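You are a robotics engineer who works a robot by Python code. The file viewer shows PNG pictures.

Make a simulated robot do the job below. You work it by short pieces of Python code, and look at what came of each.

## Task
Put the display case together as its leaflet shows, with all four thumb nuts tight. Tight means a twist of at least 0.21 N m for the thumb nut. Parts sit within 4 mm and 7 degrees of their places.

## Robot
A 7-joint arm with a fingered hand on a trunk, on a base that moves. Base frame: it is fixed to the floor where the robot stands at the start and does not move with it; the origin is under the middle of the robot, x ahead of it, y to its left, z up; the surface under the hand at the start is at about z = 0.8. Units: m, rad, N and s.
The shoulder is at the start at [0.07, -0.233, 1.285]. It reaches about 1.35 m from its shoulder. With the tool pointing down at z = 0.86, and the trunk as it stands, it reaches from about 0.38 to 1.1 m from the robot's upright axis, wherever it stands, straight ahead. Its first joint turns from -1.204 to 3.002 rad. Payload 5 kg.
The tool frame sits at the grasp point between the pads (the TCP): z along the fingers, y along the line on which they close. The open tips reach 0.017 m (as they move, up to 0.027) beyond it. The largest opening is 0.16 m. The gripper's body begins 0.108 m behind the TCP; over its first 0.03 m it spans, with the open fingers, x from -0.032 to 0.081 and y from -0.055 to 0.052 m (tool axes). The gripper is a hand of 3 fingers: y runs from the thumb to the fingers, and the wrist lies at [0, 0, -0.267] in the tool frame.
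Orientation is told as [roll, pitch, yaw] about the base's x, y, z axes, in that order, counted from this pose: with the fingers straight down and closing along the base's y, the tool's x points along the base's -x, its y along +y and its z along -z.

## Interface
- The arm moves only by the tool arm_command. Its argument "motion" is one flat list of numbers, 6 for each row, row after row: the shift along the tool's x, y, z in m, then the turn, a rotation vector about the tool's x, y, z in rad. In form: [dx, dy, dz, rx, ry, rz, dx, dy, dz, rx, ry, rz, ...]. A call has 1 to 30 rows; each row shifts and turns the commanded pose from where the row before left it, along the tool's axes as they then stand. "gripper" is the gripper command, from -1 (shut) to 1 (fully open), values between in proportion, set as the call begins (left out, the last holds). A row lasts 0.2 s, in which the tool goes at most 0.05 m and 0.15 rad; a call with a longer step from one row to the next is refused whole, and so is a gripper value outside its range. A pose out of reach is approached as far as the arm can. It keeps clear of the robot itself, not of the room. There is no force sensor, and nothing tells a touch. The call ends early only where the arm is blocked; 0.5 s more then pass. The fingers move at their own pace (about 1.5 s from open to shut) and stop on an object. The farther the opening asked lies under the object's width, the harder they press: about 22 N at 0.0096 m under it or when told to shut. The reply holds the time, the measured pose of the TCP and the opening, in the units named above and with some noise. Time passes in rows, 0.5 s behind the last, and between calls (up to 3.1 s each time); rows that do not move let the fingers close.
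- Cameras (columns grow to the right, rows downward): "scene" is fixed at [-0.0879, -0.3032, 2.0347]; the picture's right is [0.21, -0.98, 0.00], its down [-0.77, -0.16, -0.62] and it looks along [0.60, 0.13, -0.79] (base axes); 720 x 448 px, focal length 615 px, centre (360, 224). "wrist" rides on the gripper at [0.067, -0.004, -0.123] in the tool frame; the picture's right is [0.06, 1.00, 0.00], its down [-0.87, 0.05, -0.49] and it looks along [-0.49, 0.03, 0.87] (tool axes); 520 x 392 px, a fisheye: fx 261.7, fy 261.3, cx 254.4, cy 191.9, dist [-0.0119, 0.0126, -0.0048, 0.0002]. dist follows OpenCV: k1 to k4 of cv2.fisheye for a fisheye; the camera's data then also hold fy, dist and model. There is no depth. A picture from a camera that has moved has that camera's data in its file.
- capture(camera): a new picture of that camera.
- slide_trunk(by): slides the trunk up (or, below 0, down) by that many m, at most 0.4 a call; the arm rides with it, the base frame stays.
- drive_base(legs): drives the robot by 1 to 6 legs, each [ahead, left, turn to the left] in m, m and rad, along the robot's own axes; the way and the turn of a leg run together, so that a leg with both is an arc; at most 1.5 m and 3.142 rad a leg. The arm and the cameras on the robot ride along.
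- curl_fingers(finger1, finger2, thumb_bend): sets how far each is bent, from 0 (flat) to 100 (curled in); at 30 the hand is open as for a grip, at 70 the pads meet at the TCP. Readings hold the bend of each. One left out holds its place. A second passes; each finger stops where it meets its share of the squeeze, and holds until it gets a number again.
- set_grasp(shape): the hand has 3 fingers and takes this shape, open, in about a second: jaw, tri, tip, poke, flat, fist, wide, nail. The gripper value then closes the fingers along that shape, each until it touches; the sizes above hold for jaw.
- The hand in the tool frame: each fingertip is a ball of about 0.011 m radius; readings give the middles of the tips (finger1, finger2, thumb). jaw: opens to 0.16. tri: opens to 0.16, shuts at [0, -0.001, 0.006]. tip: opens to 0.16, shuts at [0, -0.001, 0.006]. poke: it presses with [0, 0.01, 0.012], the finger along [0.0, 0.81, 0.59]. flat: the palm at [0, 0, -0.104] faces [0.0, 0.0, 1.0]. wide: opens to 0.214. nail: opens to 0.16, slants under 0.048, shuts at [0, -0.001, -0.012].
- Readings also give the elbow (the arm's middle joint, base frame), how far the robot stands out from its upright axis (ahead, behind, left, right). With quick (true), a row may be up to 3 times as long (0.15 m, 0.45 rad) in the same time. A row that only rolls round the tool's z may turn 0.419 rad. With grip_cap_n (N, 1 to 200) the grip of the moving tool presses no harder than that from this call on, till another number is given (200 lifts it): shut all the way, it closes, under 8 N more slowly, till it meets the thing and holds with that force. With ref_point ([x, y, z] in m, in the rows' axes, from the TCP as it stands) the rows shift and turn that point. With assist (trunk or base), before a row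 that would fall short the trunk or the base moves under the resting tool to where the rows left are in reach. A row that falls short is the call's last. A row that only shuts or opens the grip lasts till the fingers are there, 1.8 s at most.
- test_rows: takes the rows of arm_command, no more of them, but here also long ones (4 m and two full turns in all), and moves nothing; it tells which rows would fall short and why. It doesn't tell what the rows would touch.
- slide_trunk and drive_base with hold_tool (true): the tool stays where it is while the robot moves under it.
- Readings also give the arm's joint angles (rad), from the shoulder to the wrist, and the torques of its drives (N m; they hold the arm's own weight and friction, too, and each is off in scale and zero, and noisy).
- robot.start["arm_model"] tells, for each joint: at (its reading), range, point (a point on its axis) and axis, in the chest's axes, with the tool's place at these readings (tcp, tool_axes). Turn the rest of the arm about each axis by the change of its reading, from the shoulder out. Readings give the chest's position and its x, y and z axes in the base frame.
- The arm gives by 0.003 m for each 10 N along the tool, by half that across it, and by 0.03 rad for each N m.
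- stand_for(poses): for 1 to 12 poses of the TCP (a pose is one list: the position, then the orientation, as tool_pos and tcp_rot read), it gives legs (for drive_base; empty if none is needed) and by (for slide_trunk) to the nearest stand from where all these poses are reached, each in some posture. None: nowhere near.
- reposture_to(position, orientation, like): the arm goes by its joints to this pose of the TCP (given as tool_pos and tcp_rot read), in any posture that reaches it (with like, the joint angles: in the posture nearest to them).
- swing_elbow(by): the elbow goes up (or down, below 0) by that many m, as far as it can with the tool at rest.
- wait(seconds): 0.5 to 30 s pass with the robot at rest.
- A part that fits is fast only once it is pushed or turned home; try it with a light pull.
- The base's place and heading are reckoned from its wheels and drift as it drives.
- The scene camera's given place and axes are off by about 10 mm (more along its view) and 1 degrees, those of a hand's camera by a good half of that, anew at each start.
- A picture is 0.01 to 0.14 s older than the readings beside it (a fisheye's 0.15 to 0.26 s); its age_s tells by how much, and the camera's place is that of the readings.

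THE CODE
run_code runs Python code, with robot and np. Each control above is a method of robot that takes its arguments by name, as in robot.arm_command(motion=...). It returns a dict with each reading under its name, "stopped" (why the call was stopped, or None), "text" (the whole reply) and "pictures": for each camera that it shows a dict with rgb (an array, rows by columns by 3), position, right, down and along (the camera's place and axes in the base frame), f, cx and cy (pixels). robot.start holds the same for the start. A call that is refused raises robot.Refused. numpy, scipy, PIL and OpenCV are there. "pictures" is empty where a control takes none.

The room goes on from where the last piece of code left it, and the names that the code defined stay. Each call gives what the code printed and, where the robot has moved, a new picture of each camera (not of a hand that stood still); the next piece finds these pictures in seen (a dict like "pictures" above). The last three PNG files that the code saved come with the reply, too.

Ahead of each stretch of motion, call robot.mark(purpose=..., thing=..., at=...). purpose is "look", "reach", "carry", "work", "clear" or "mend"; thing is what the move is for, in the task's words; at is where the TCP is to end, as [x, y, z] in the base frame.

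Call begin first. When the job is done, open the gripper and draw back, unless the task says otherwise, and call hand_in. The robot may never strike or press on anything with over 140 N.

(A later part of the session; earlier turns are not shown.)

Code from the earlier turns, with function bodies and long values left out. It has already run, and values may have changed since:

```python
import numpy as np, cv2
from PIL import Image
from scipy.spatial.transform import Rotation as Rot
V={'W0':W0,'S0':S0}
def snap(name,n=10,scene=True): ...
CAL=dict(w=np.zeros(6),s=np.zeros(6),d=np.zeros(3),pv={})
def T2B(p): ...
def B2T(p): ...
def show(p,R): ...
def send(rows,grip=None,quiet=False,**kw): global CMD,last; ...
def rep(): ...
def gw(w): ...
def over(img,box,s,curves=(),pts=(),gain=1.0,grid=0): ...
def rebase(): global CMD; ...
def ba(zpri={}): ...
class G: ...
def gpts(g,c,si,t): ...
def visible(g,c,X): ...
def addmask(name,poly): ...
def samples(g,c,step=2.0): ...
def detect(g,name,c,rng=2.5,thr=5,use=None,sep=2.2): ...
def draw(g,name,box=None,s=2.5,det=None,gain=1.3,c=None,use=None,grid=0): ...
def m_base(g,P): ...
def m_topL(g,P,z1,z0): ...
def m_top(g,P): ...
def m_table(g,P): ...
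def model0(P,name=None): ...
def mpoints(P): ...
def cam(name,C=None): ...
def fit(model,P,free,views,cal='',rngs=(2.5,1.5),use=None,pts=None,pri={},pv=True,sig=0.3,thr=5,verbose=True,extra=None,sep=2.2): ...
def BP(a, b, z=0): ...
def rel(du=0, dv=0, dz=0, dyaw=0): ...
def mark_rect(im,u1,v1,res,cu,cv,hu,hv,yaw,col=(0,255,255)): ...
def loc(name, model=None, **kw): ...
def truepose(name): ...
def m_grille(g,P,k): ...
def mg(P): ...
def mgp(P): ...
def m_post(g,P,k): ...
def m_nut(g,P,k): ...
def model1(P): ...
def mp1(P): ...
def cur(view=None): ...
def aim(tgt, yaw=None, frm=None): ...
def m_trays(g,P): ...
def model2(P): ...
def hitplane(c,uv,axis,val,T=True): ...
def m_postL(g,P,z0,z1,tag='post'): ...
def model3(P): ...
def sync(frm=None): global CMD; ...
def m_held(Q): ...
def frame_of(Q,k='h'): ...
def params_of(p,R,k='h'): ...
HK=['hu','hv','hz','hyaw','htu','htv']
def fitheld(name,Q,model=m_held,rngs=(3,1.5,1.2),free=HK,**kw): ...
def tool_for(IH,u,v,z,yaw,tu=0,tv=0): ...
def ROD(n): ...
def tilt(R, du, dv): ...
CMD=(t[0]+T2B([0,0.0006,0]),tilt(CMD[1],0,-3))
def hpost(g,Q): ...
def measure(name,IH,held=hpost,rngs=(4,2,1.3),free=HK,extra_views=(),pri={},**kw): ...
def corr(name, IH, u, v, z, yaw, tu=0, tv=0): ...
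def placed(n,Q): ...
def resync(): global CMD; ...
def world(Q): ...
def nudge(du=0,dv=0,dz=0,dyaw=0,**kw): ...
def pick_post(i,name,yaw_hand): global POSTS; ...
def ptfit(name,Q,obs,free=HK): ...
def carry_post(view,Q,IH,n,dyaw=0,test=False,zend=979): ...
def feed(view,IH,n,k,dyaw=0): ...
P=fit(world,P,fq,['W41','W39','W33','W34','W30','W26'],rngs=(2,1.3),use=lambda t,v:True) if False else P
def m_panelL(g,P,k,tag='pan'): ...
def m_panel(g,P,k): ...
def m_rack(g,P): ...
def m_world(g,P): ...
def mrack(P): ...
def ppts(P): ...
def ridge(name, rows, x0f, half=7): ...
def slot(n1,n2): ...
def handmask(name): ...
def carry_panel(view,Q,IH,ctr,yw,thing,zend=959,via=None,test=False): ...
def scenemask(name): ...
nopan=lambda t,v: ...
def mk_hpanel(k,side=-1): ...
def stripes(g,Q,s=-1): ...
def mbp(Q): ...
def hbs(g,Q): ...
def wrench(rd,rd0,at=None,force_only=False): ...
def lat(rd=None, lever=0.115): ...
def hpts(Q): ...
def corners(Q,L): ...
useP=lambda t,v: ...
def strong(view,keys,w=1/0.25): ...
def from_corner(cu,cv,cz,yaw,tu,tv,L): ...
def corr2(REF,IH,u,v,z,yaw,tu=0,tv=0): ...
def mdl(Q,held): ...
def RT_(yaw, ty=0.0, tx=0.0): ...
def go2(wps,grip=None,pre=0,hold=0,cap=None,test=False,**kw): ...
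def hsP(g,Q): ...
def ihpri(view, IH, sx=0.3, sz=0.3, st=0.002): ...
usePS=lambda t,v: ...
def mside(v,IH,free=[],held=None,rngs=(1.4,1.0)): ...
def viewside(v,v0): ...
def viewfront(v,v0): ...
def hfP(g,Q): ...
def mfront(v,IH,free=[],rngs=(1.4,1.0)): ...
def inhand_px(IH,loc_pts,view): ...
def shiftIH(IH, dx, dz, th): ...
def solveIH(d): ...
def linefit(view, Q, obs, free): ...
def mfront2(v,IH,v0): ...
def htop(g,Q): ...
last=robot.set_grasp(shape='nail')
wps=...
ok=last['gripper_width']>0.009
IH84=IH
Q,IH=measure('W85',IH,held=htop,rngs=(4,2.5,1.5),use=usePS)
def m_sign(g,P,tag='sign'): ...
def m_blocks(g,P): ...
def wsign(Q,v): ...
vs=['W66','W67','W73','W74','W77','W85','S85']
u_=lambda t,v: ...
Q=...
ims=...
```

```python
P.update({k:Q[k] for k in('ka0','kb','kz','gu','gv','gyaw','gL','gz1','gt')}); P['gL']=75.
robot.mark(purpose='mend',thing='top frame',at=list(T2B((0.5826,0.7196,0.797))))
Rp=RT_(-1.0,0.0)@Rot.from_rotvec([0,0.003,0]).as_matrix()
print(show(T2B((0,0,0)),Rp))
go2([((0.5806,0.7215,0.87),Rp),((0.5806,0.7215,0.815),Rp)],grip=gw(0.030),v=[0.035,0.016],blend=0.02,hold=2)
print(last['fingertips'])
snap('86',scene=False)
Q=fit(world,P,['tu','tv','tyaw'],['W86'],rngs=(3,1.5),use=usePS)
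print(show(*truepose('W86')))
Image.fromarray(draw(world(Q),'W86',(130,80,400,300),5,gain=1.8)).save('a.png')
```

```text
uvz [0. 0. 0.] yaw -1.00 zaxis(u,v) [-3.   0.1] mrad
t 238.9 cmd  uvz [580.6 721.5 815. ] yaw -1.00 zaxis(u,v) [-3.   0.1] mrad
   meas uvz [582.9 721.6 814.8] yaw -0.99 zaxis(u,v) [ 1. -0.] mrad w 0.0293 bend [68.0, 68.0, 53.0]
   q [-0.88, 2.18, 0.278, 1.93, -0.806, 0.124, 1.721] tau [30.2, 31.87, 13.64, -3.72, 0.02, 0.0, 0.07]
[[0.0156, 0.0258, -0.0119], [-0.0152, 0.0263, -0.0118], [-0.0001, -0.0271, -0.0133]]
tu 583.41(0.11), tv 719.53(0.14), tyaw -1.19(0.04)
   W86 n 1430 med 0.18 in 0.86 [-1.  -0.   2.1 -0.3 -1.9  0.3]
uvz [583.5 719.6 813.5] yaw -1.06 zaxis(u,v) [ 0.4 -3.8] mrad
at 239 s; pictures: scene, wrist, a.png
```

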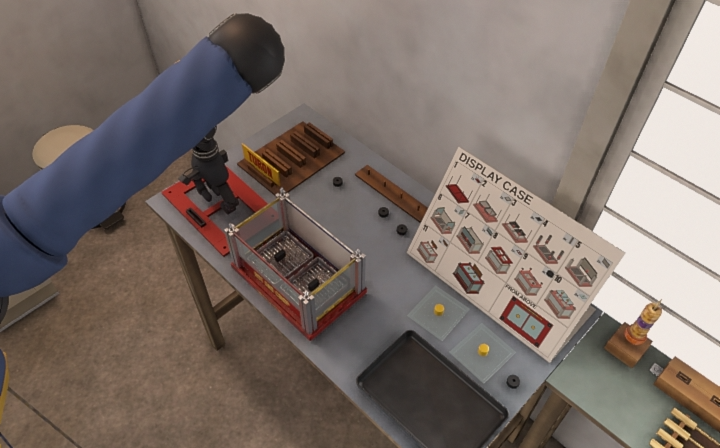

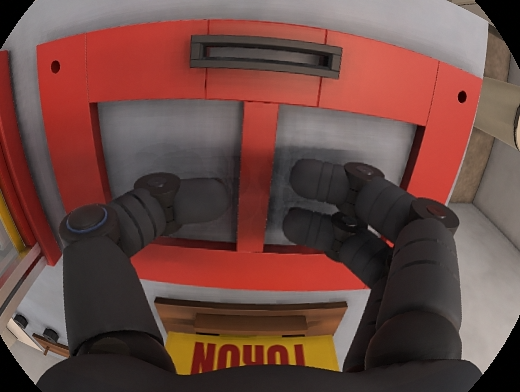

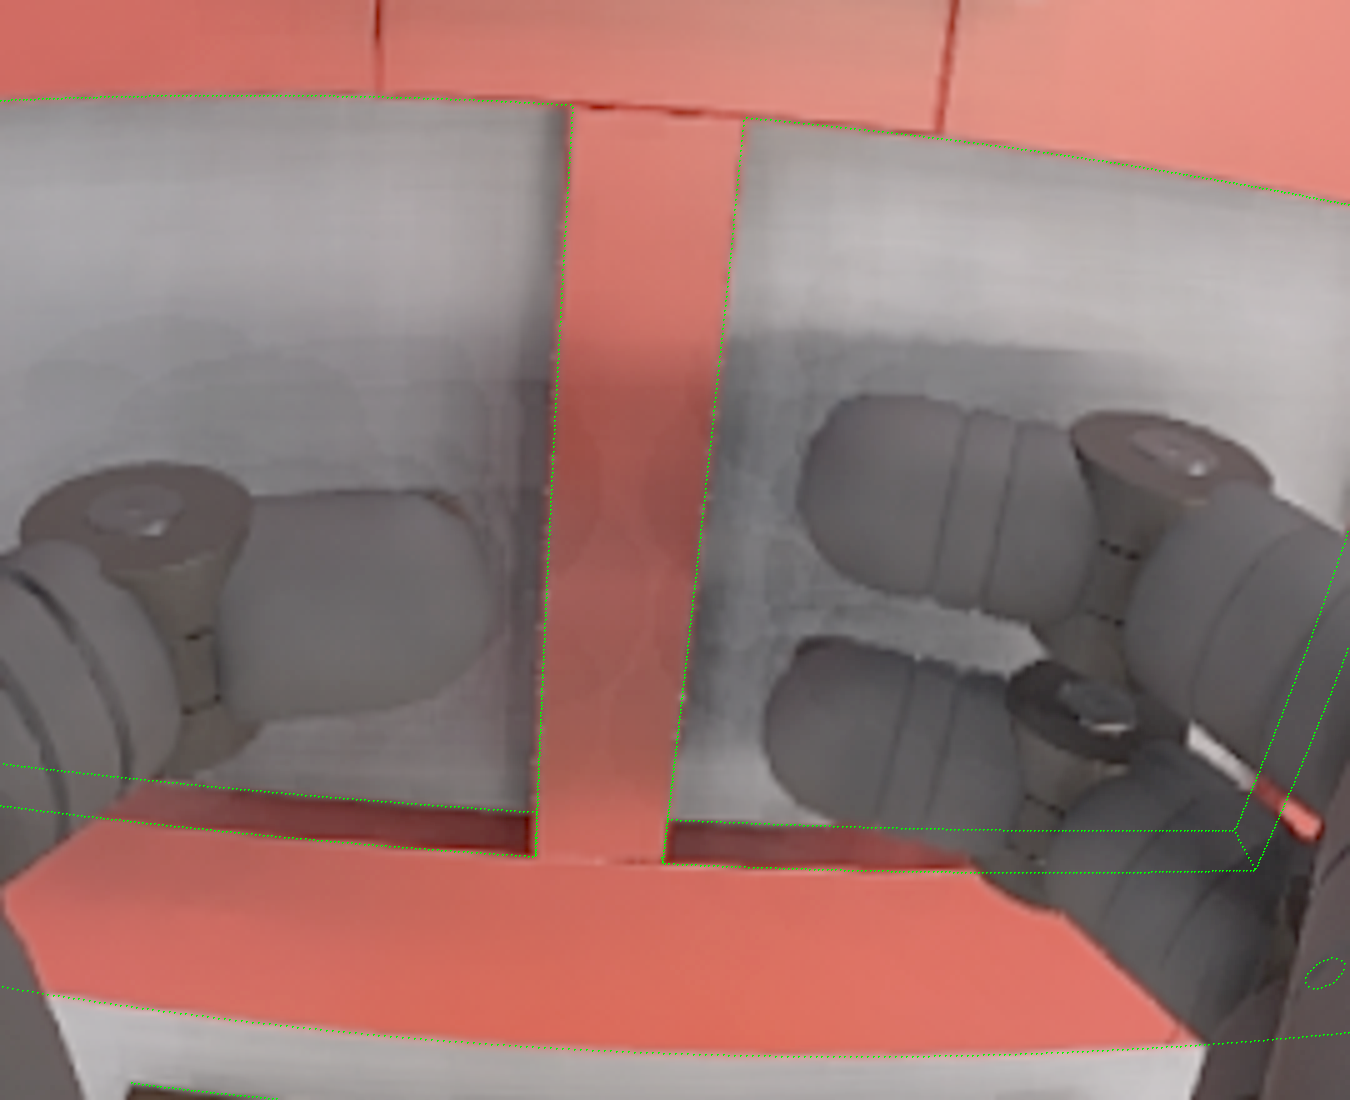

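```python
P.update({k:Q[k] for k in('tu','tv','tyaw')})
rd0=last
go2([rel(-0.5,-1.3,-13),rel(-0.5,-1.3,-18.6)],v=[0.008,0.003],blend=0.002)
print(wrench(last,rd0))
send([np.zeros(6)]*6,-1,grip_cap_n=12); print(wrench(last,rd0), last['fingertips'])
snap('87',scene=False)
TOP=False
Qs=dict(P); Qs.update(hu=P['tu'],hv=P['tv'],hz=800.2,hyaw=P['tyaw'],htu=0,htv=0); p,R=frame_of(Qs); tp,tR=truepose('W87'); IH=(tR.T@(p-tp),tR.T@R)
Q,IH=measure('W87',IH,held=htop,rngs=(4,2.5,1.5),use=usePS)
Image.fromarray(draw(measure.g,'W87',(130,80,400,300),5,gain=1.8)).save('a.png')
```

```text
t 239.8 cmd  uvz [580.1 720.2 796.4] yaw -1.00 zaxis(u,v) [-3.   0.1] mrad
   meas uvz [583.  720.2 798.4] yaw -0.99 zaxis(u,v) [ 1. -2.] mrad w 0.0295 bend [68.0, 68.0, 53.0]
   q [-0.913, 2.182, 0.281, 1.92, -0.787, 0.11, 1.719] tau [27.84, 30.17, 12.37, -2.97, 0.15, 0.05, 0.03]
([array([0.72, 1.64, 3.63]), array([-0.7 ,  0.11, -0.04])], array([ 0.1,  0.2, -0.2,  0. ,  0. ,  0. ,  0. ]))
t 241.5 cmd  uvz [580.1 720.2 796.4] yaw -1.00 zaxis(u,v) [-3.   0.1] mrad
   meas uvz [582.5 721.2 797.4] yaw -0.99 zaxis(u,v) [ 1. -0.] mrad w 0.0148 bend [72.0, 72.0, 57.0]
   q [-0.915, 2.18, 0.283, 1.92, -0.784, 0.108, 1.717] tau [28.97, 31.18, 11.61, -2.99, -0.5, 0.09, 0.07]
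([array([0.93, 3.08, 0.89]), array([-0.56,  0.19, -0.  ])], array([-0.1, -0.3,  0.3, -0. , -0. , -0. , -0. ])) [[0.0149, 0.0169, -0.0133], [-0.0148, 0.0162, -0.0129], [0.0006, -0.0193, -0.0142]]
hu 583.92(0.20), hv 719.49(0.20), hz 799.56(0.11), hyaw -1.21(0.06), htu 2.50(0.97), htv -0.04(1.13)
   W87 n 1384 med 0.16 in 0.89 [-1.1  0.1  0.9  0.9  2.   1.3]
tool uvz [583.4 719.3 796.2] yaw -1.08 zaxis(u,v) [0.9 2. ] mrad | in hand [-0.53  0.17 -3.38]
at 242 s; pictures: scene, wrist, a.png
```

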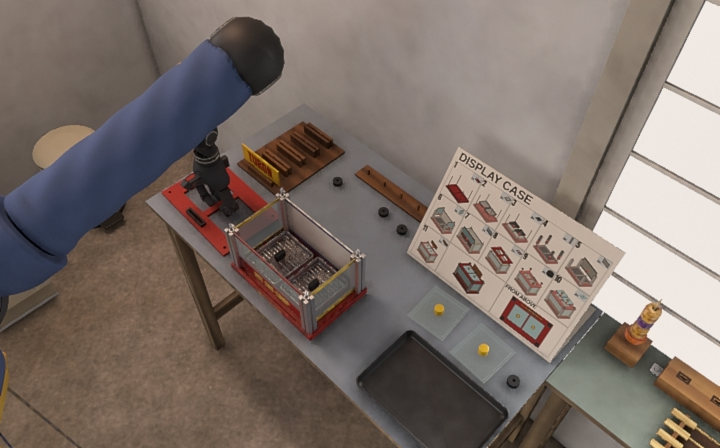

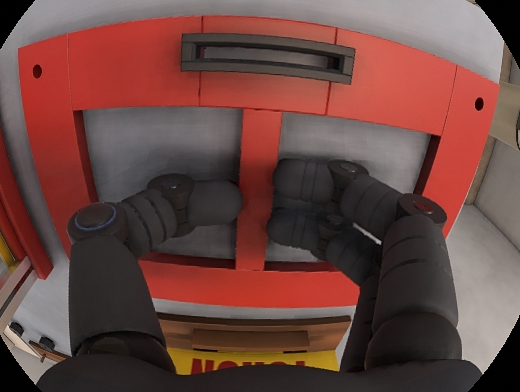

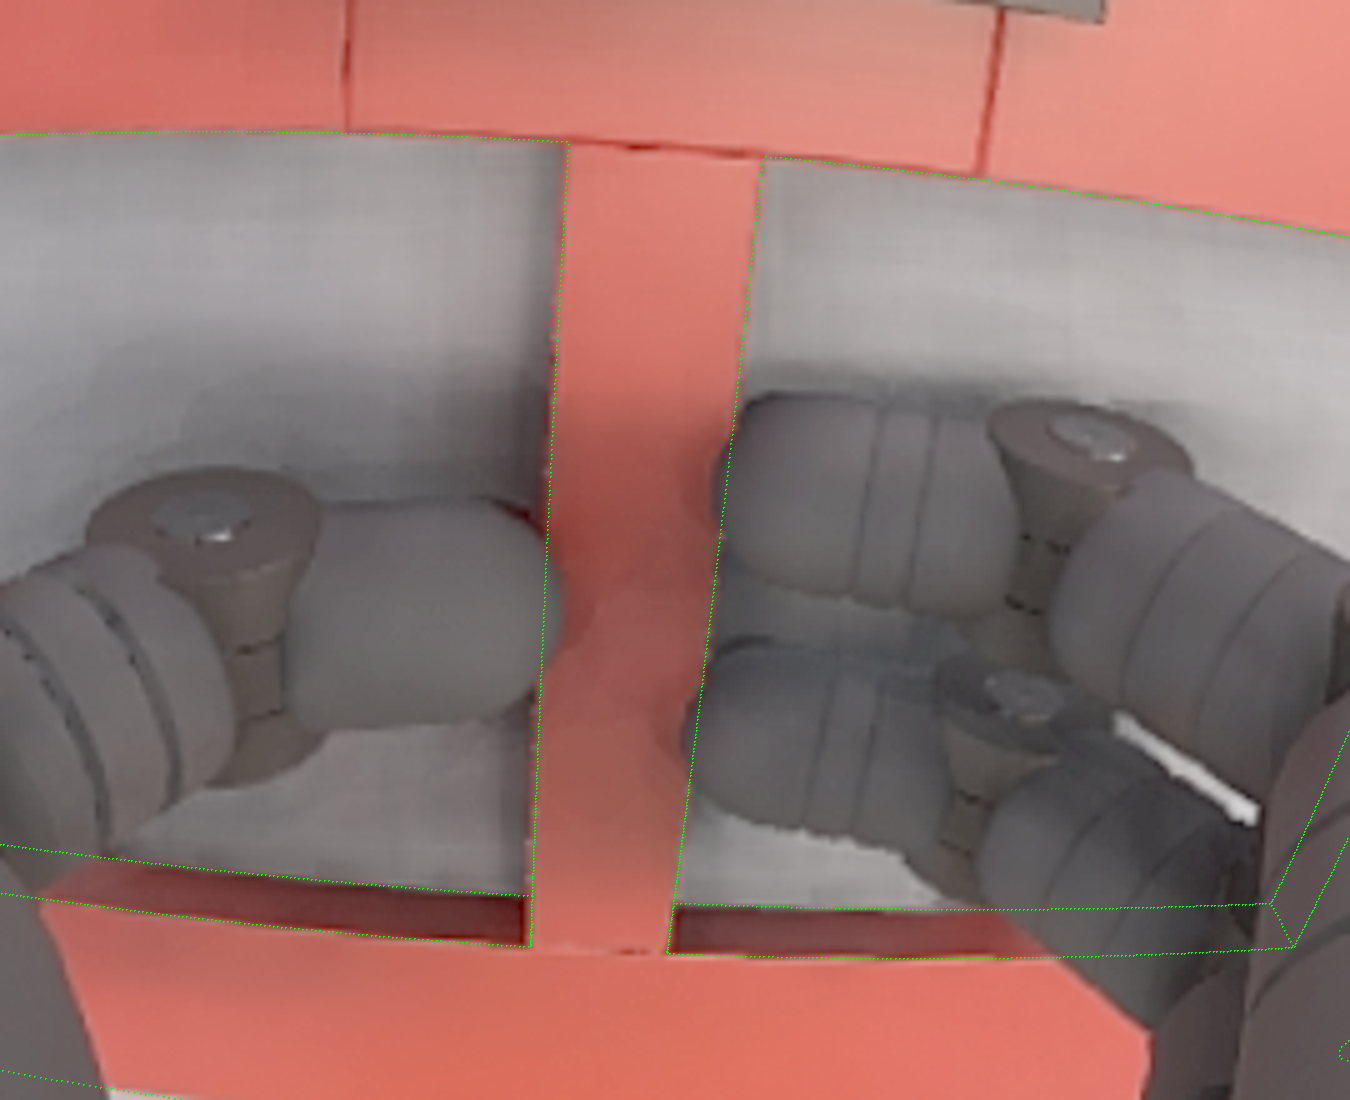

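```python
def edgepose(un,vc,th,yaw,dz=0.):
    # frame pose from its near bottom edge (un) and the lift angle th (deg)
    t=np.radians(th); A=P['tA']; y=np.radians(yaw)
    return (un+A*np.cos(t)*np.cos(y),vc+A*np.cos(t)*np.sin(y)-A*np.sin(y),799.7+dz+A*np.sin(t),yaw,0,-t*1e3)
REF=(CMD,truepose('W87')); IH87=IH
e=edgepose(525,720.8,9.8,1.0,2.5); g=G().fr(*e); print((B2T(g.X([(-P['tA'],0,0),(P['tA'],0,0),(P['tA'],0,9.5)]))*1e3).round(1))
wps=[corr2(REF,IH,*edgepose(492.0,719.5,0.7,-1.2,2.0)),corr2(REF,IH,*edgepose(503,720,6.5,0.2,2.5)),corr2(REF,IH,*e)]
go2(wps,v=0.004,w=0.022,acc=0.002,blend=[0.002,0.008],hold=2,test=True)
go2(wps,v=0.004,w=0.022,acc=0.002,blend=[0.002,0.008],hold=2)
print(last['fingertips'])
snap('88')
Q,IH=measure('W88',IH,held=htop,rngs=(5,3,1.5),use=usePS)
print(Rot.from_matrix(IH[1]@IH87[1].T).as_rotvec()*1e3)
def edges(Q):
    g=G().fr(*[Q[k] for k in HK]); A,B=P['tA'],P['tB']; return (B2T(g.X([(-A,-B,0),(-A,B,0),(A,-50,0),(A,50,0)]))*1e3).round(1)
print(edges(Q))
Image.fromarray(draw(measure.g,'W88',None,2.8,gain=1.6)).save('a.png')
```

```text
[[525.  719.2 802.2]
 [706.  722.4 833.5]
 [704.4 722.4 842.8]]
26 every row is in reach
fingertips at the last pose, as now bent (base frame): [[0.905, 0.286, 0.824], [0.93, 0.27, 0.83], [0.898, 0.248, 0.828]]
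t 246.9 cmd  uvz [612.3 721.5 814.6] yaw 1.23 zaxis(u,v) [167.3  -2.6] mrad
   meas uvz [614.1 721.5 814.2] yaw 0.78 zaxis(u,v) [170.2  -3.7] mrad w 0.0128 bend [72.0, 72.0, 57.0]
   q [-0.881, 2.206, 0.257, 1.955, -0.805, -0.056, 1.724] tau [31.87, 33.24, 13.7, -4.3, -0.32, -0.23, 0.07]
[[0.0159, 0.0152, -0.0125], [-0.0148, 0.0166, -0.0118], [-0.0001, -0.0196, -0.013]]
hu 613.96(0.27), hv 720.26(0.23), hz 814.69(0.12), hyaw 0.89(0.07), htu 5.34(1.24), htv -149.27(1.08)
   W88 n 1017 med 0.17 in 0.87 [-0.8 -1.4  1.5 -0.6 -1.1 -3.5]
tool uvz [614.1 720.  813. ] yaw 0.91 zaxis(u,v) [170.8  -8.1] mrad | in hand [-0.2   0.25 -1.71]
[-13.31489558  21.25977642  -1.84591958]
[[525.3 577.1 800.6]
 [520.9 860.7 801.5]
 [705.6 671.7 828.2]
 [704.  771.6 828.5]]
at 247 s; pictures: scene, wrist, a.png
```

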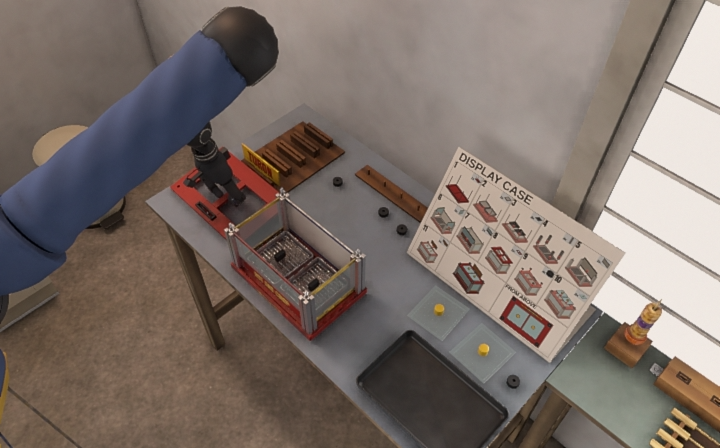

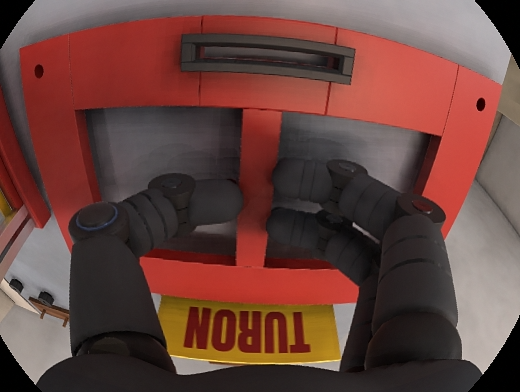

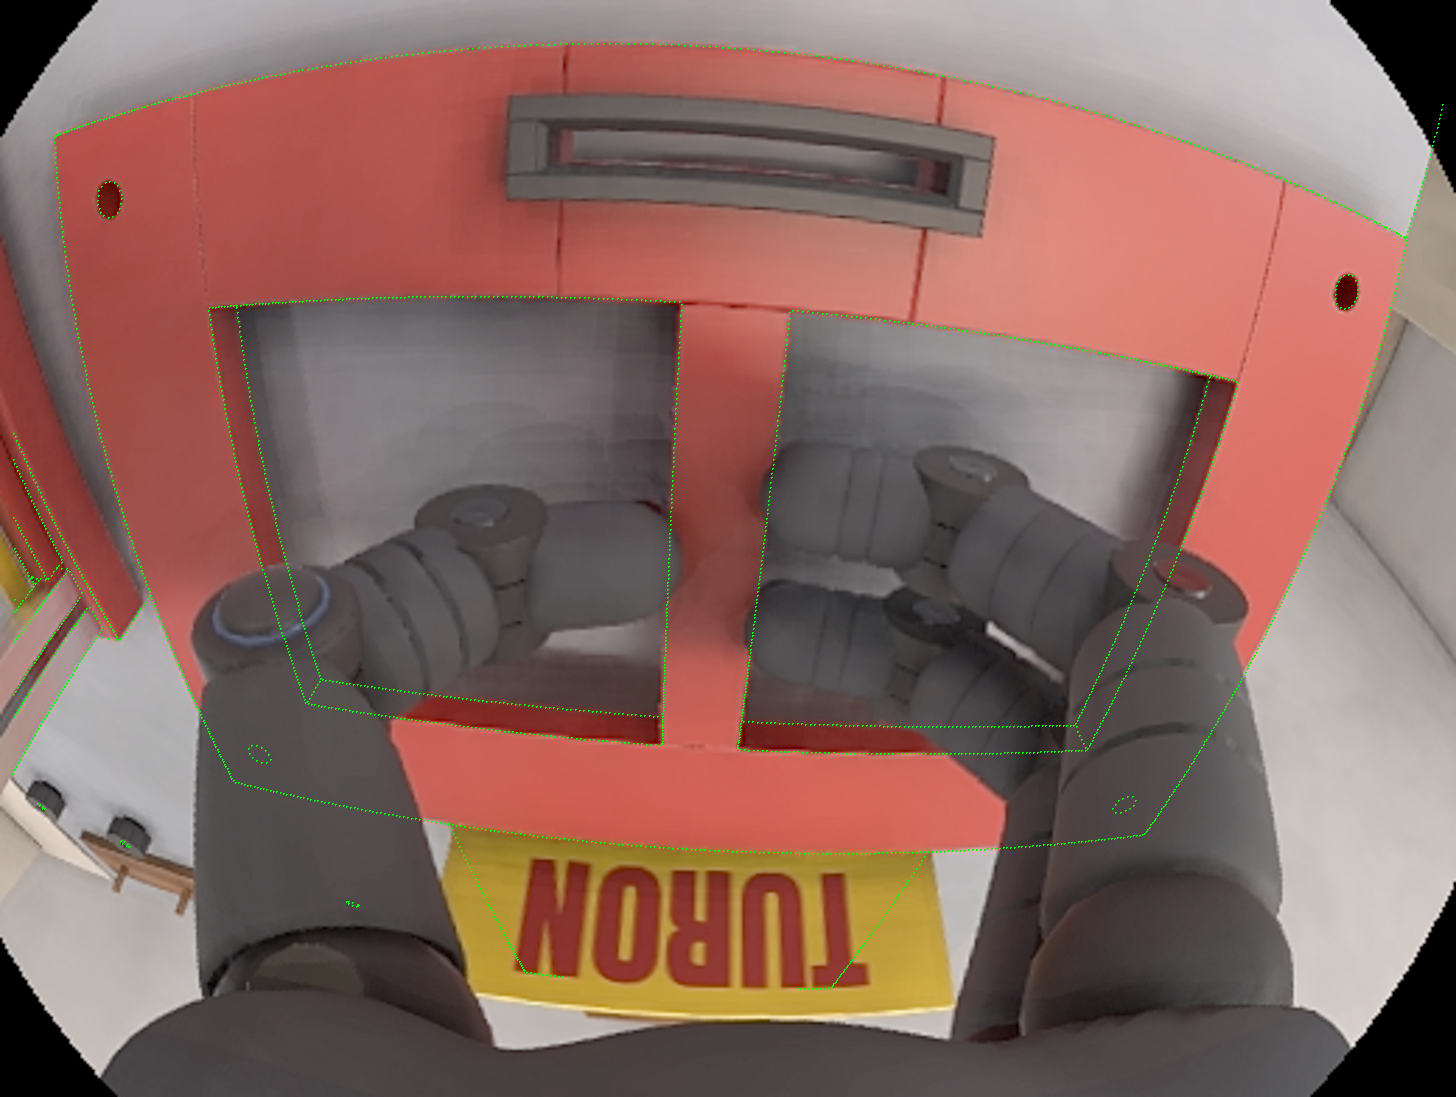

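```python
SIGN=True
_mw0=m_world
def m_world(g,P):
    _mw0(g,P)
    if SIGN: m_sign(g,P)
Q,IH=measure('W88',IH,held=htop,rngs=(2.5,1.5),use=usePS); print(edges(Q))
far=edges(Q)[2:].mean(0); du=721.3-far[0]; print(du)
go2([rel(du*0.4,0.3,1.8),rel(du,1.0,1.8)],v=0.004,acc=0.002,blend=0.002,hold=2)
snap('89')
Q,IH=measure('W89',IH,held=htop,rngs=(4,2.5,1.5),use=usePS); print(edges(Q))
Image.fromarray(draw(measure.g,'W89',None,2.8,gain=1.6)).save('a.png')
g=G(); m_blocks(g,P); m_sign(g,P); g.fr(*[Q[k] for k in HK]); htop(g,Q)
Image.fromarray(draw(g.done(),'S89',(215,125,305,215),12,gain=1.6)).save('b.png')
```

```text
hu 614.62(0.15), hv 719.85(0.17), hz 814.75(0.13), hyaw 0.79(0.06), htu 5.93(1.29), htv -149.57(1.35)
   W88 n 1022 med 0.17 in 0.88 [-1.2 -0.9  1.9 -1.1 -1.6 -1.7]
tool uvz [614.7 719.6 813. ] yaw 0.80 zaxis(u,v) [171.2  -7.7] mrad | in hand [-0.2   0.24 -1.71]
[[525.8 576.8 800.5]
 [521.8 860.4 801.6]
 [706.2 671.1 828.3]
 [704.8 771.1 828.6]]
15.799999999999955
t 248.5 cmd  uvz [628.1 722.5 816.4] yaw 1.23 zaxis(u,v) [167.3  -2.6] mrad
   meas uvz [629.6 722.5 815.8] yaw 0.78 zaxis(u,v) [170.2  -3.7] mrad w 0.0128 bend [72.0, 72.0, 57.0]
   q [-0.881, 2.206, 0.255, 1.923, -0.801, -0.033, 1.7] tau [32.33, 32.05, 13.06, -4.73, -0.21, -0.41, 0.2]
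hu 630.77(0.14), hv 721.20(0.16), hz 816.50(0.13), hyaw 0.79(0.06), htu 25.08(1.23), htv -147.25(1.31)
   W89 n 958 med 0.15 in 0.92 [-1.5 -1.1  1.4  0.8 -0.9 -0.6]
tool uvz [630.9 720.7 815. ] yaw 0.71 zaxis(u,v) [169.5  -5.9] mrad | in hand [-0.18  0.45 -1.53]
[[542.1 578.3 799.7]
 [537.7 861.9 806.2]
 [722.4 672.3 828.9]
 [720.9 772.3 831.2]]
at 249 s; pictures: scene, wrist, a.png, b.png
```

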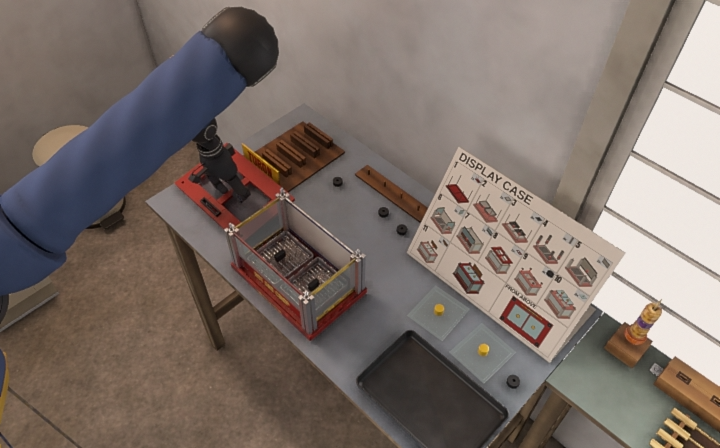

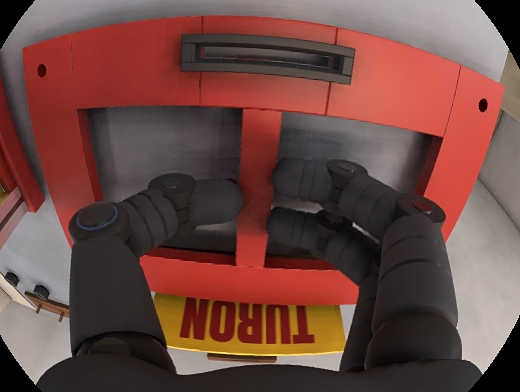

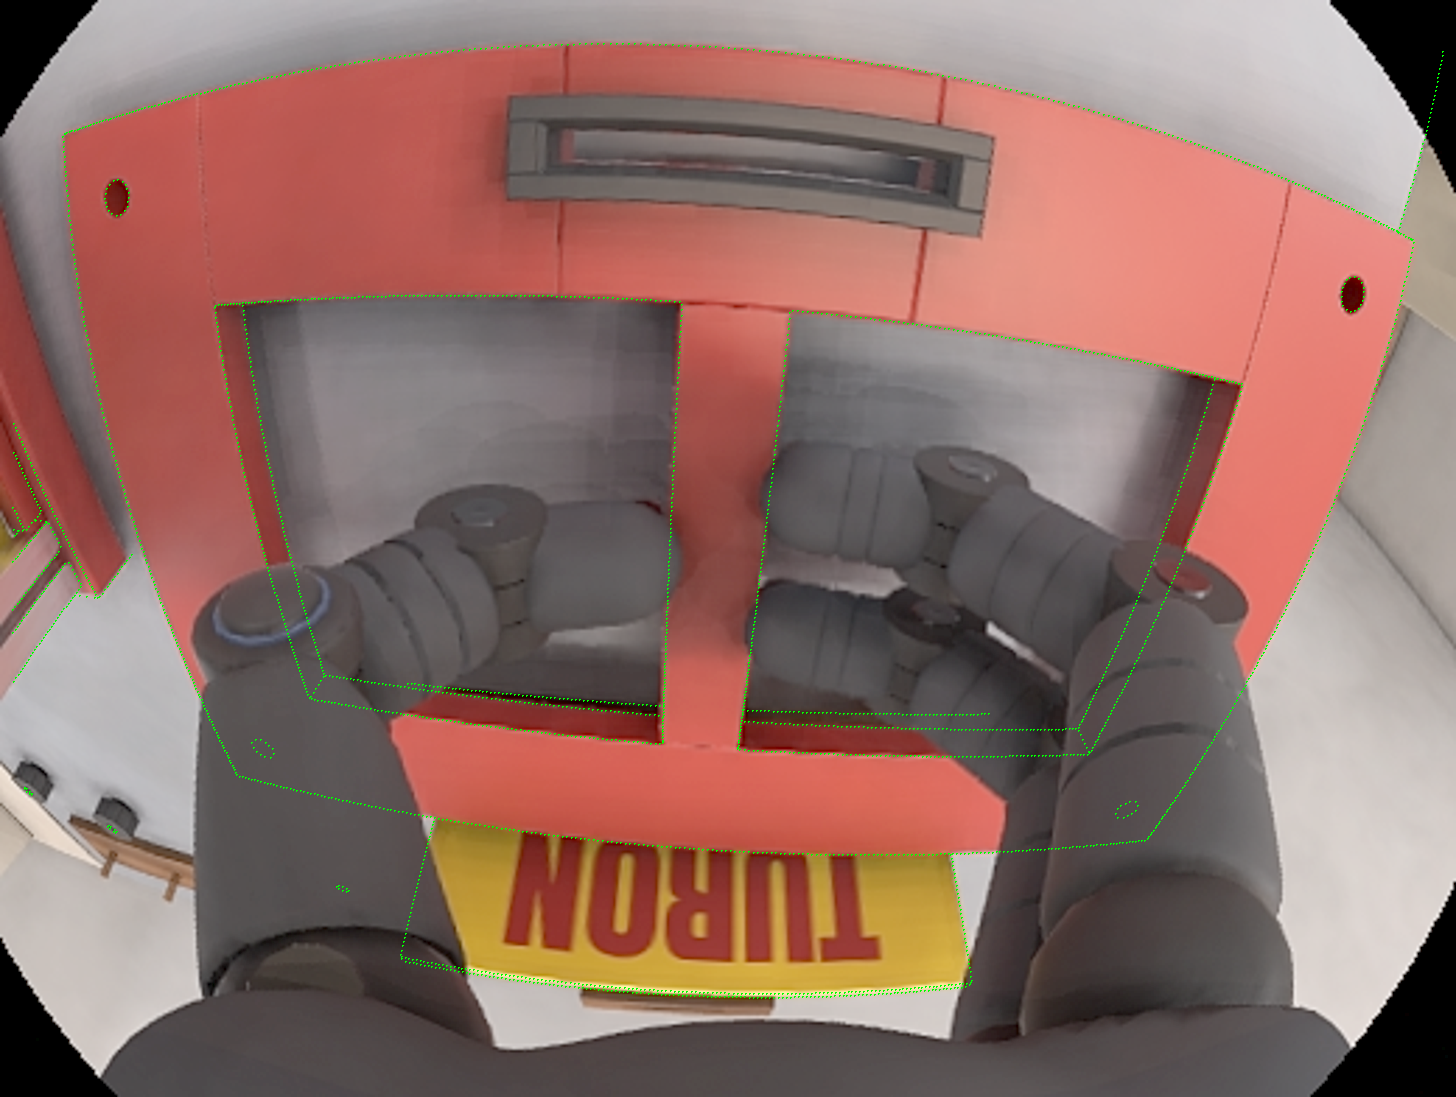

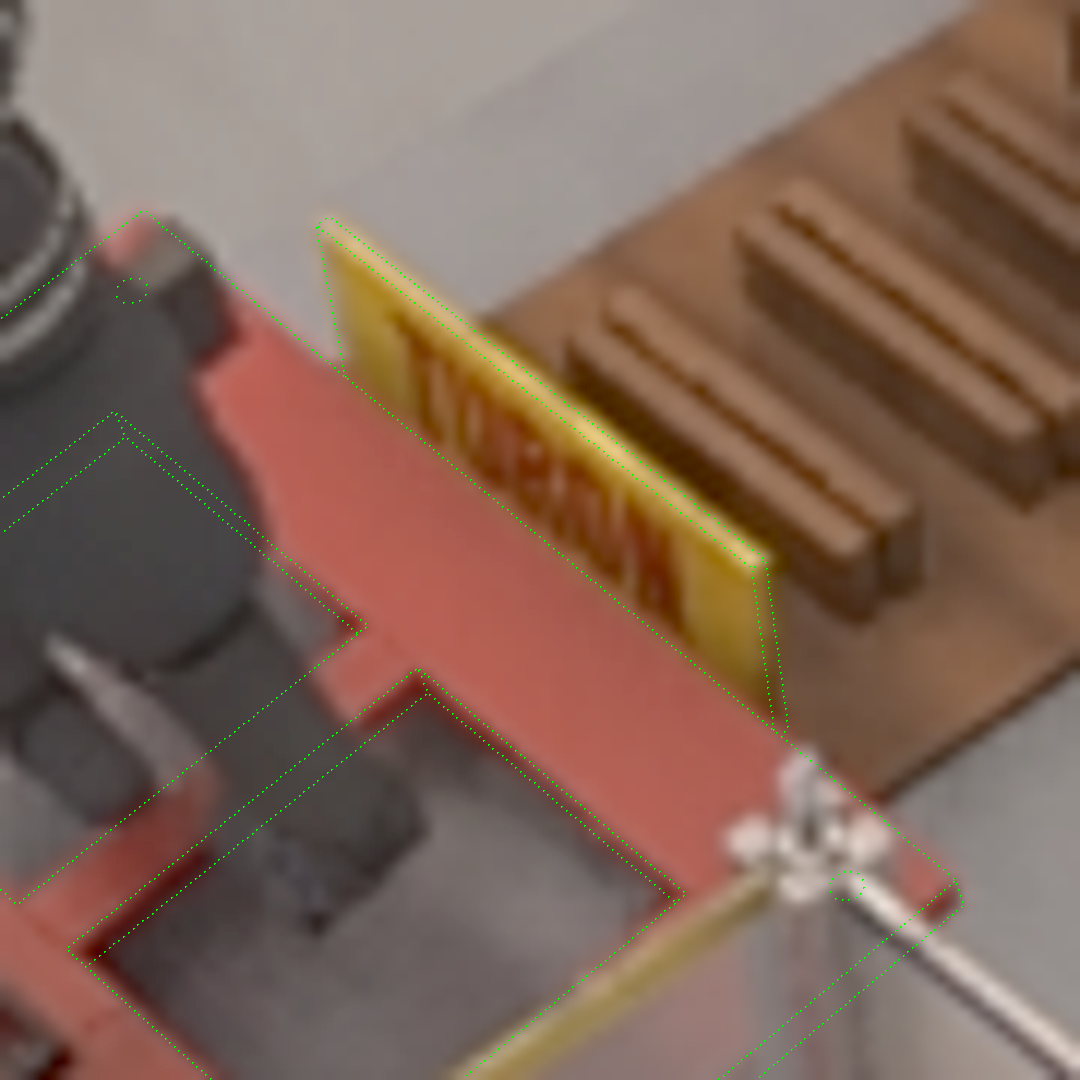

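```python
go2([rel(0,0,-5.0)],v=0.003,acc=0.002)
send([np.zeros(6)]*3,gw(0.029))
print(last['fingertips'])
snap('90')
Q,IH=measure('W90',IH,held=htop,rngs=(6,4,2.5,1.5),use=usePS); print(edges(Q))
Image.fromarray(draw(measure.g,'W90',None,2.8,gain=1.6)).save('a.png')
```

```text
t 249.4 cmd  uvz [628.1 722.5 811.4] yaw 1.23 zaxis(u,v) [167.3  -2.6] mrad
   meas uvz [630.2 721.8 811.5] yaw 0.78 zaxis(u,v) [170.2  -3.7] mrad w 0.013 bend [72.0, 72.0, 57.0]
   q [-0.892, 2.206, 0.258, 1.92, -0.796, -0.038, 1.7] tau [31.12, 31.08, 12.24, -4.51, 0.29, -0.05, 0.05]
t 250.9 cmd  uvz [628.1 722.5 811.4] yaw 1.23 zaxis(u,v) [167.3  -2.6] mrad
   meas uvz [630.3 721.2 810.6] yaw 0.78 zaxis(u,v) [170.2  -3.7] mrad w 0.0278 bend [68.0, 68.0, 52.0]
   q [-0.895, 2.206, 0.258, 1.918, -0.794, -0.038, 1.7] tau [30.77, 31.79, 13.11, -4.27, -0.13, -0.19, 0.11]
[[0.0154, 0.0248, -0.0123], [-0.0148, 0.0257, -0.0125], [0.0, -0.0271, -0.0147]]
hu 630.10(0.15), hv 720.66(0.16), hz 812.40(0.13), hyaw 0.85(0.06), htu 2.81(1.23), htv -139.05(1.39)
   W90 n 923 med 0.14 in 0.91 [-0.9 -1.1  0.7  1.6  0.7 -1.5]
tool uvz [630.1 720.6 808.5] yaw 0.75 zaxis(u,v) [167.8  -4.8] mrad | in hand [-0.64  0.04 -3.81]
[[541.2 577.5 799.6]
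 [537.  861.1 799.8]
 [721.8 672.  825.1]
 [720.3 772.  825.2]]
at 251 s; pictures: scene, wrist, a.png
```

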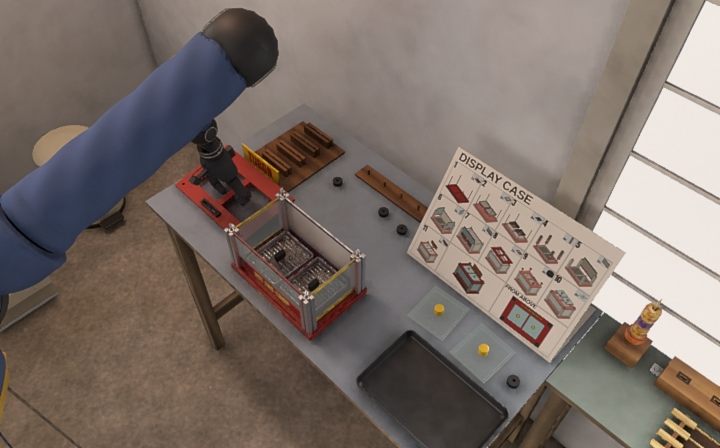

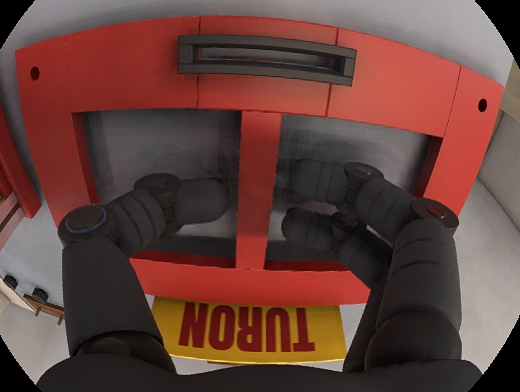

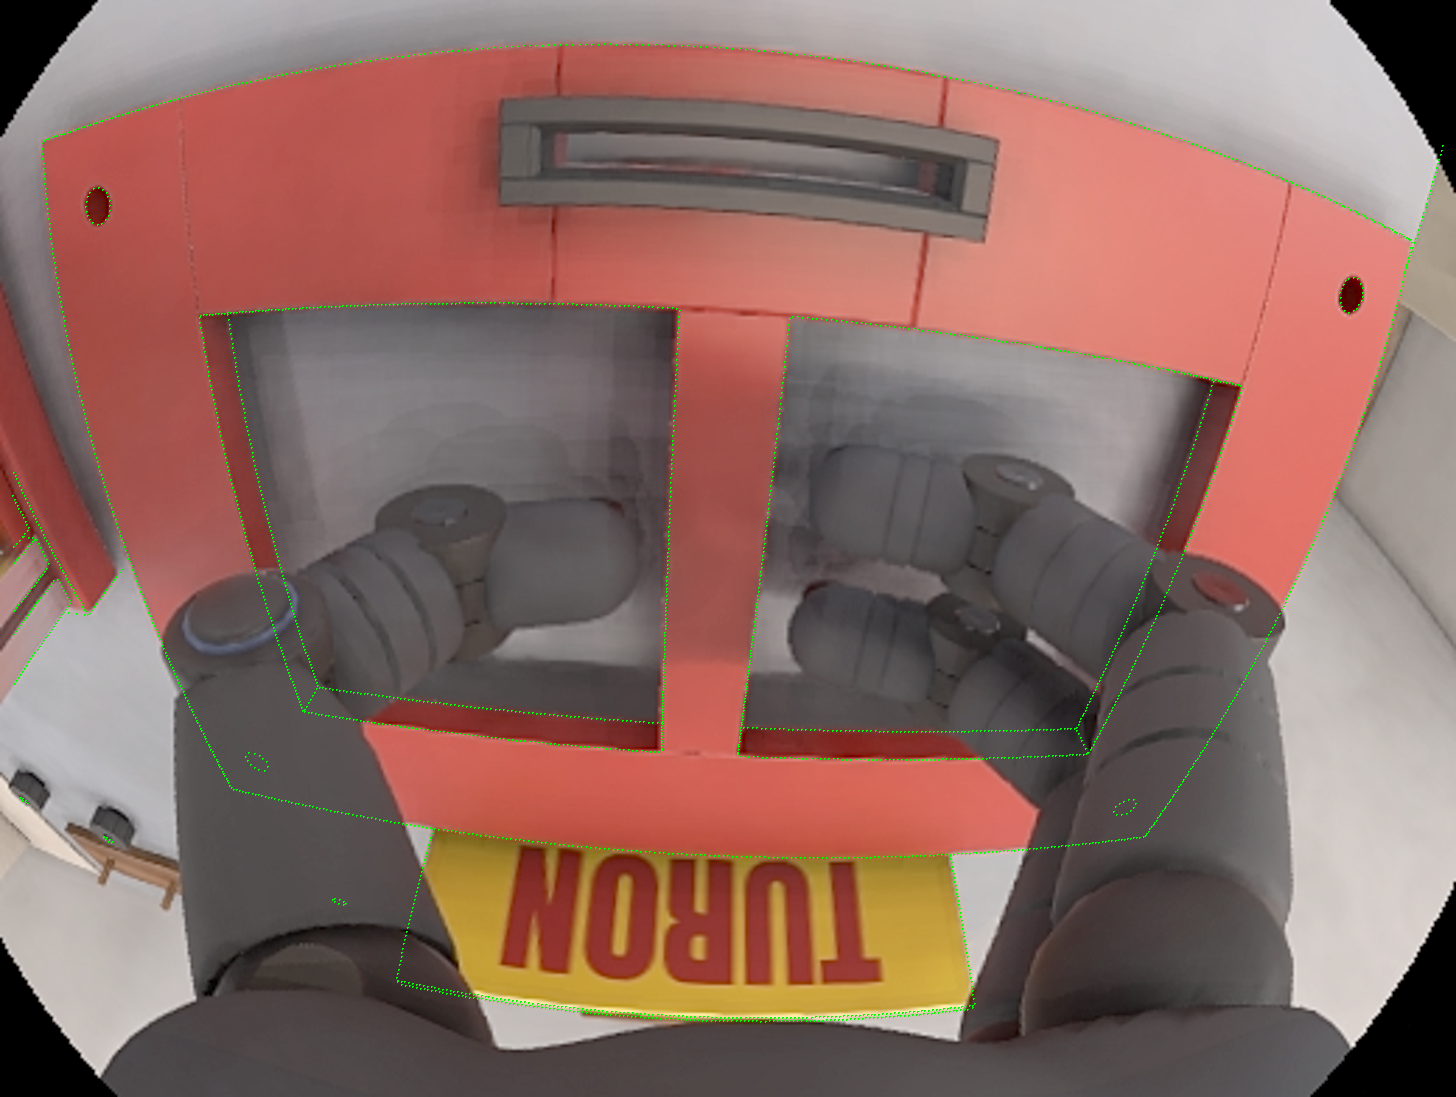

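```python
Qp=dict(Q); p,R=frame_of(Qp); REF=(CMD,truepose('W90'))
R0=IH87[1]; Rz=np.round(R0)  # nominal part axes in the tool
print(Rz)
Rn=Rot.from_rotvec([0.035,0,0]).as_matrix()@Rz
IHt=(np.array([-0.0005,-0.0003,-0.0092]),Rn)
t=corr2(REF,IHt,*[Qp[k] for k in HK]); print(show(T2B(t[0]),t[1]))
go2([t],v=0.003,w=0.02,hold=1)
snap('91',scene=False)
Q,IH=measure('W91',(lambda tp,tR:(tR.T@(p-tp),tR.T@R))(*truepose('W91')),held=htop,rngs=(4,2.5,1.5),use=usePS)
Image.fromarray(draw(measure.g,'W91',(130,80,400,300),5,gain=1.8)).save('a.png')
```

```text
[[-1. -0. -0.]
 [-0.  1. -0.]
 [ 0. -0. -1.]]
uvz [628.8 723.2 806.1] yaw 1.18 zaxis(u,v) [137.5  40.1] mrad
t 252.2 cmd  uvz [628.8 723.2 806.1] yaw 1.18 zaxis(u,v) [137.5  40.1] mrad
   meas uvz [632.2 723.  806.3] yaw 1.47 zaxis(u,v) [138.8  33.1] mrad w 0.0278 bend [68.0, 68.0, 52.0]
   q [-0.888, 2.173, 0.253, 1.909, -0.763, -0.019, 1.651] tau [30.54, 32.92, 13.99, -4.15, 0.16, -0.31, 0.04]
hu 630.18(0.15), hv 720.69(0.17), hz 812.61(0.13), hyaw 0.81(0.06), htu 2.13(1.21), htv -140.63(1.42)
   W91 n 892 med 0.15 in 0.90 [-0.6  0.1  1.  -0.9 -0.8 -0.1]
tool uvz [630.8 721.3 804.8] yaw 1.16 zaxis(u,v) [142.2  31.9] mrad | in hand [-0.46 -0.41 -7.81]
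at 252 s; pictures: scene, wrist, a.png
```

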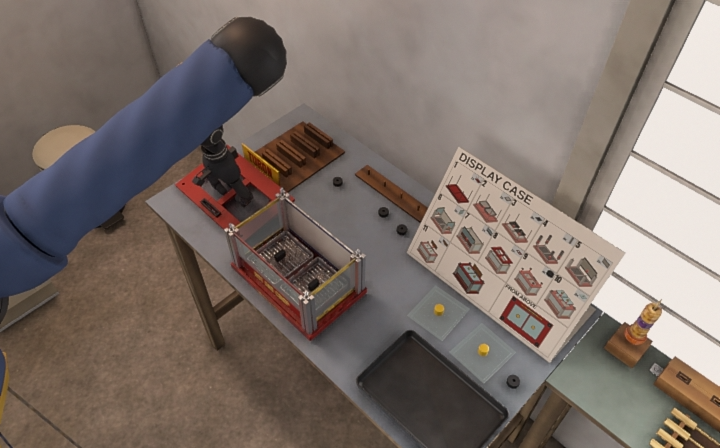

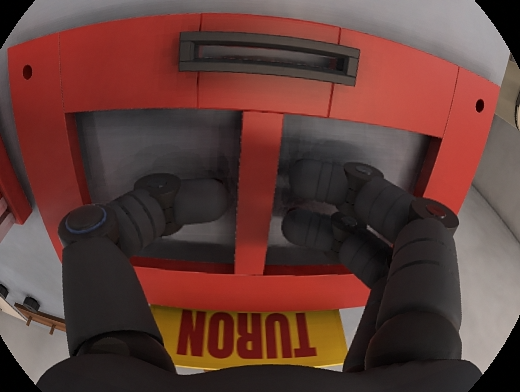

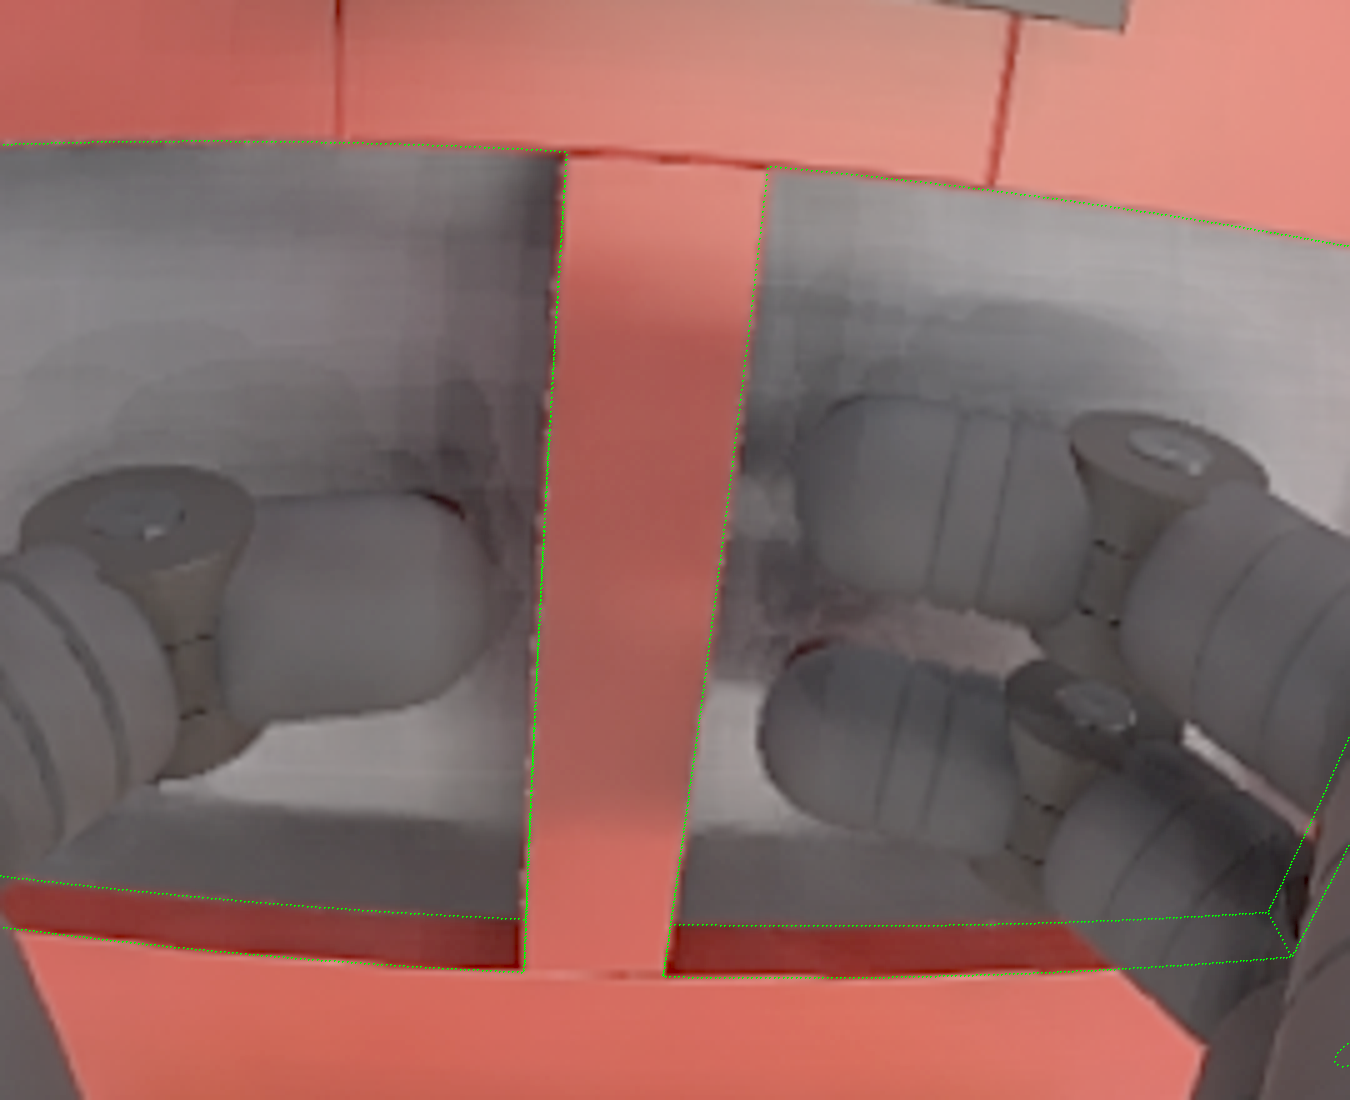

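```python
go2([rel(0.2,-0.6,-2.0,-0.25)],v=0.003)
send([np.zeros(6)]*6,-1,grip_cap_n=22); print(last['fingertips'])
snap('92',scene=False)
Q,IH=measure('W92',(IH[0]-np.array([0,0,0.002]),IH[1]),held=htop,rngs=(4,2.5,1.5),use=usePS); print(edges(Q))
Image.fromarray(draw(measure.g,'W92',(130,80,400,300),5,gain=1.8)).save('a.png')
```

```text
t 252.8 cmd  uvz [629.  722.6 804.1] yaw 0.93 zaxis(u,v) [137.7  39.5] mrad
   meas uvz [631.5 722.1 803.1] yaw 0.84 zaxis(u,v) [139.1  33.5] mrad w 0.0278 bend [68.0, 68.0, 52.0]
   q [-0.89, 2.171, 0.255, 1.908, -0.763, -0.019, 1.658] tau [30.26, 32.69, 13.21, -4.16, 0.26, -0.16, 0.03]
t 254.8 cmd  uvz [629.  722.6 804.1] yaw 0.93 zaxis(u,v) [137.7  39.5] mrad
   meas uvz [631.5 722.1 802.7] yaw 0.84 zaxis(u,v) [137.1  33.5] mrad w 0.0132 bend [73.0, 73.0, 57.0]
   q [-0.892, 2.171, 0.255, 1.908, -0.763, -0.019, 1.658] tau [30.65, 34.07, 14.19, -4.68, 0.28, -0.06, 0.1]
[[0.0153, 0.0154, -0.0126], [-0.015, 0.0152, -0.0132], [0.0002, -0.0197, -0.0136]]
hu 630.16(0.15), hv 719.47(0.18), hz 812.58(0.13), hyaw 0.79(0.06), htu 2.04(1.20), htv -141.90(1.43)
   W92 n 880 med 0.15 in 0.89 [-1.5 -0.3  1.3 -0.2 -1.4 -0.8]
tool uvz [631.5 720.5 802.8] yaw 0.71 zaxis(u,v) [139.3  32.2] mrad | in hand [-0.02 -0.76 -9.9 ]
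[[541.2 576.4 799.6]
 [537.3 860.  799.6]
 [721.8 670.7 825.6]
 [720.4 770.7 825.6]]
at 255 s; pictures: scene, wrist, a.png
```

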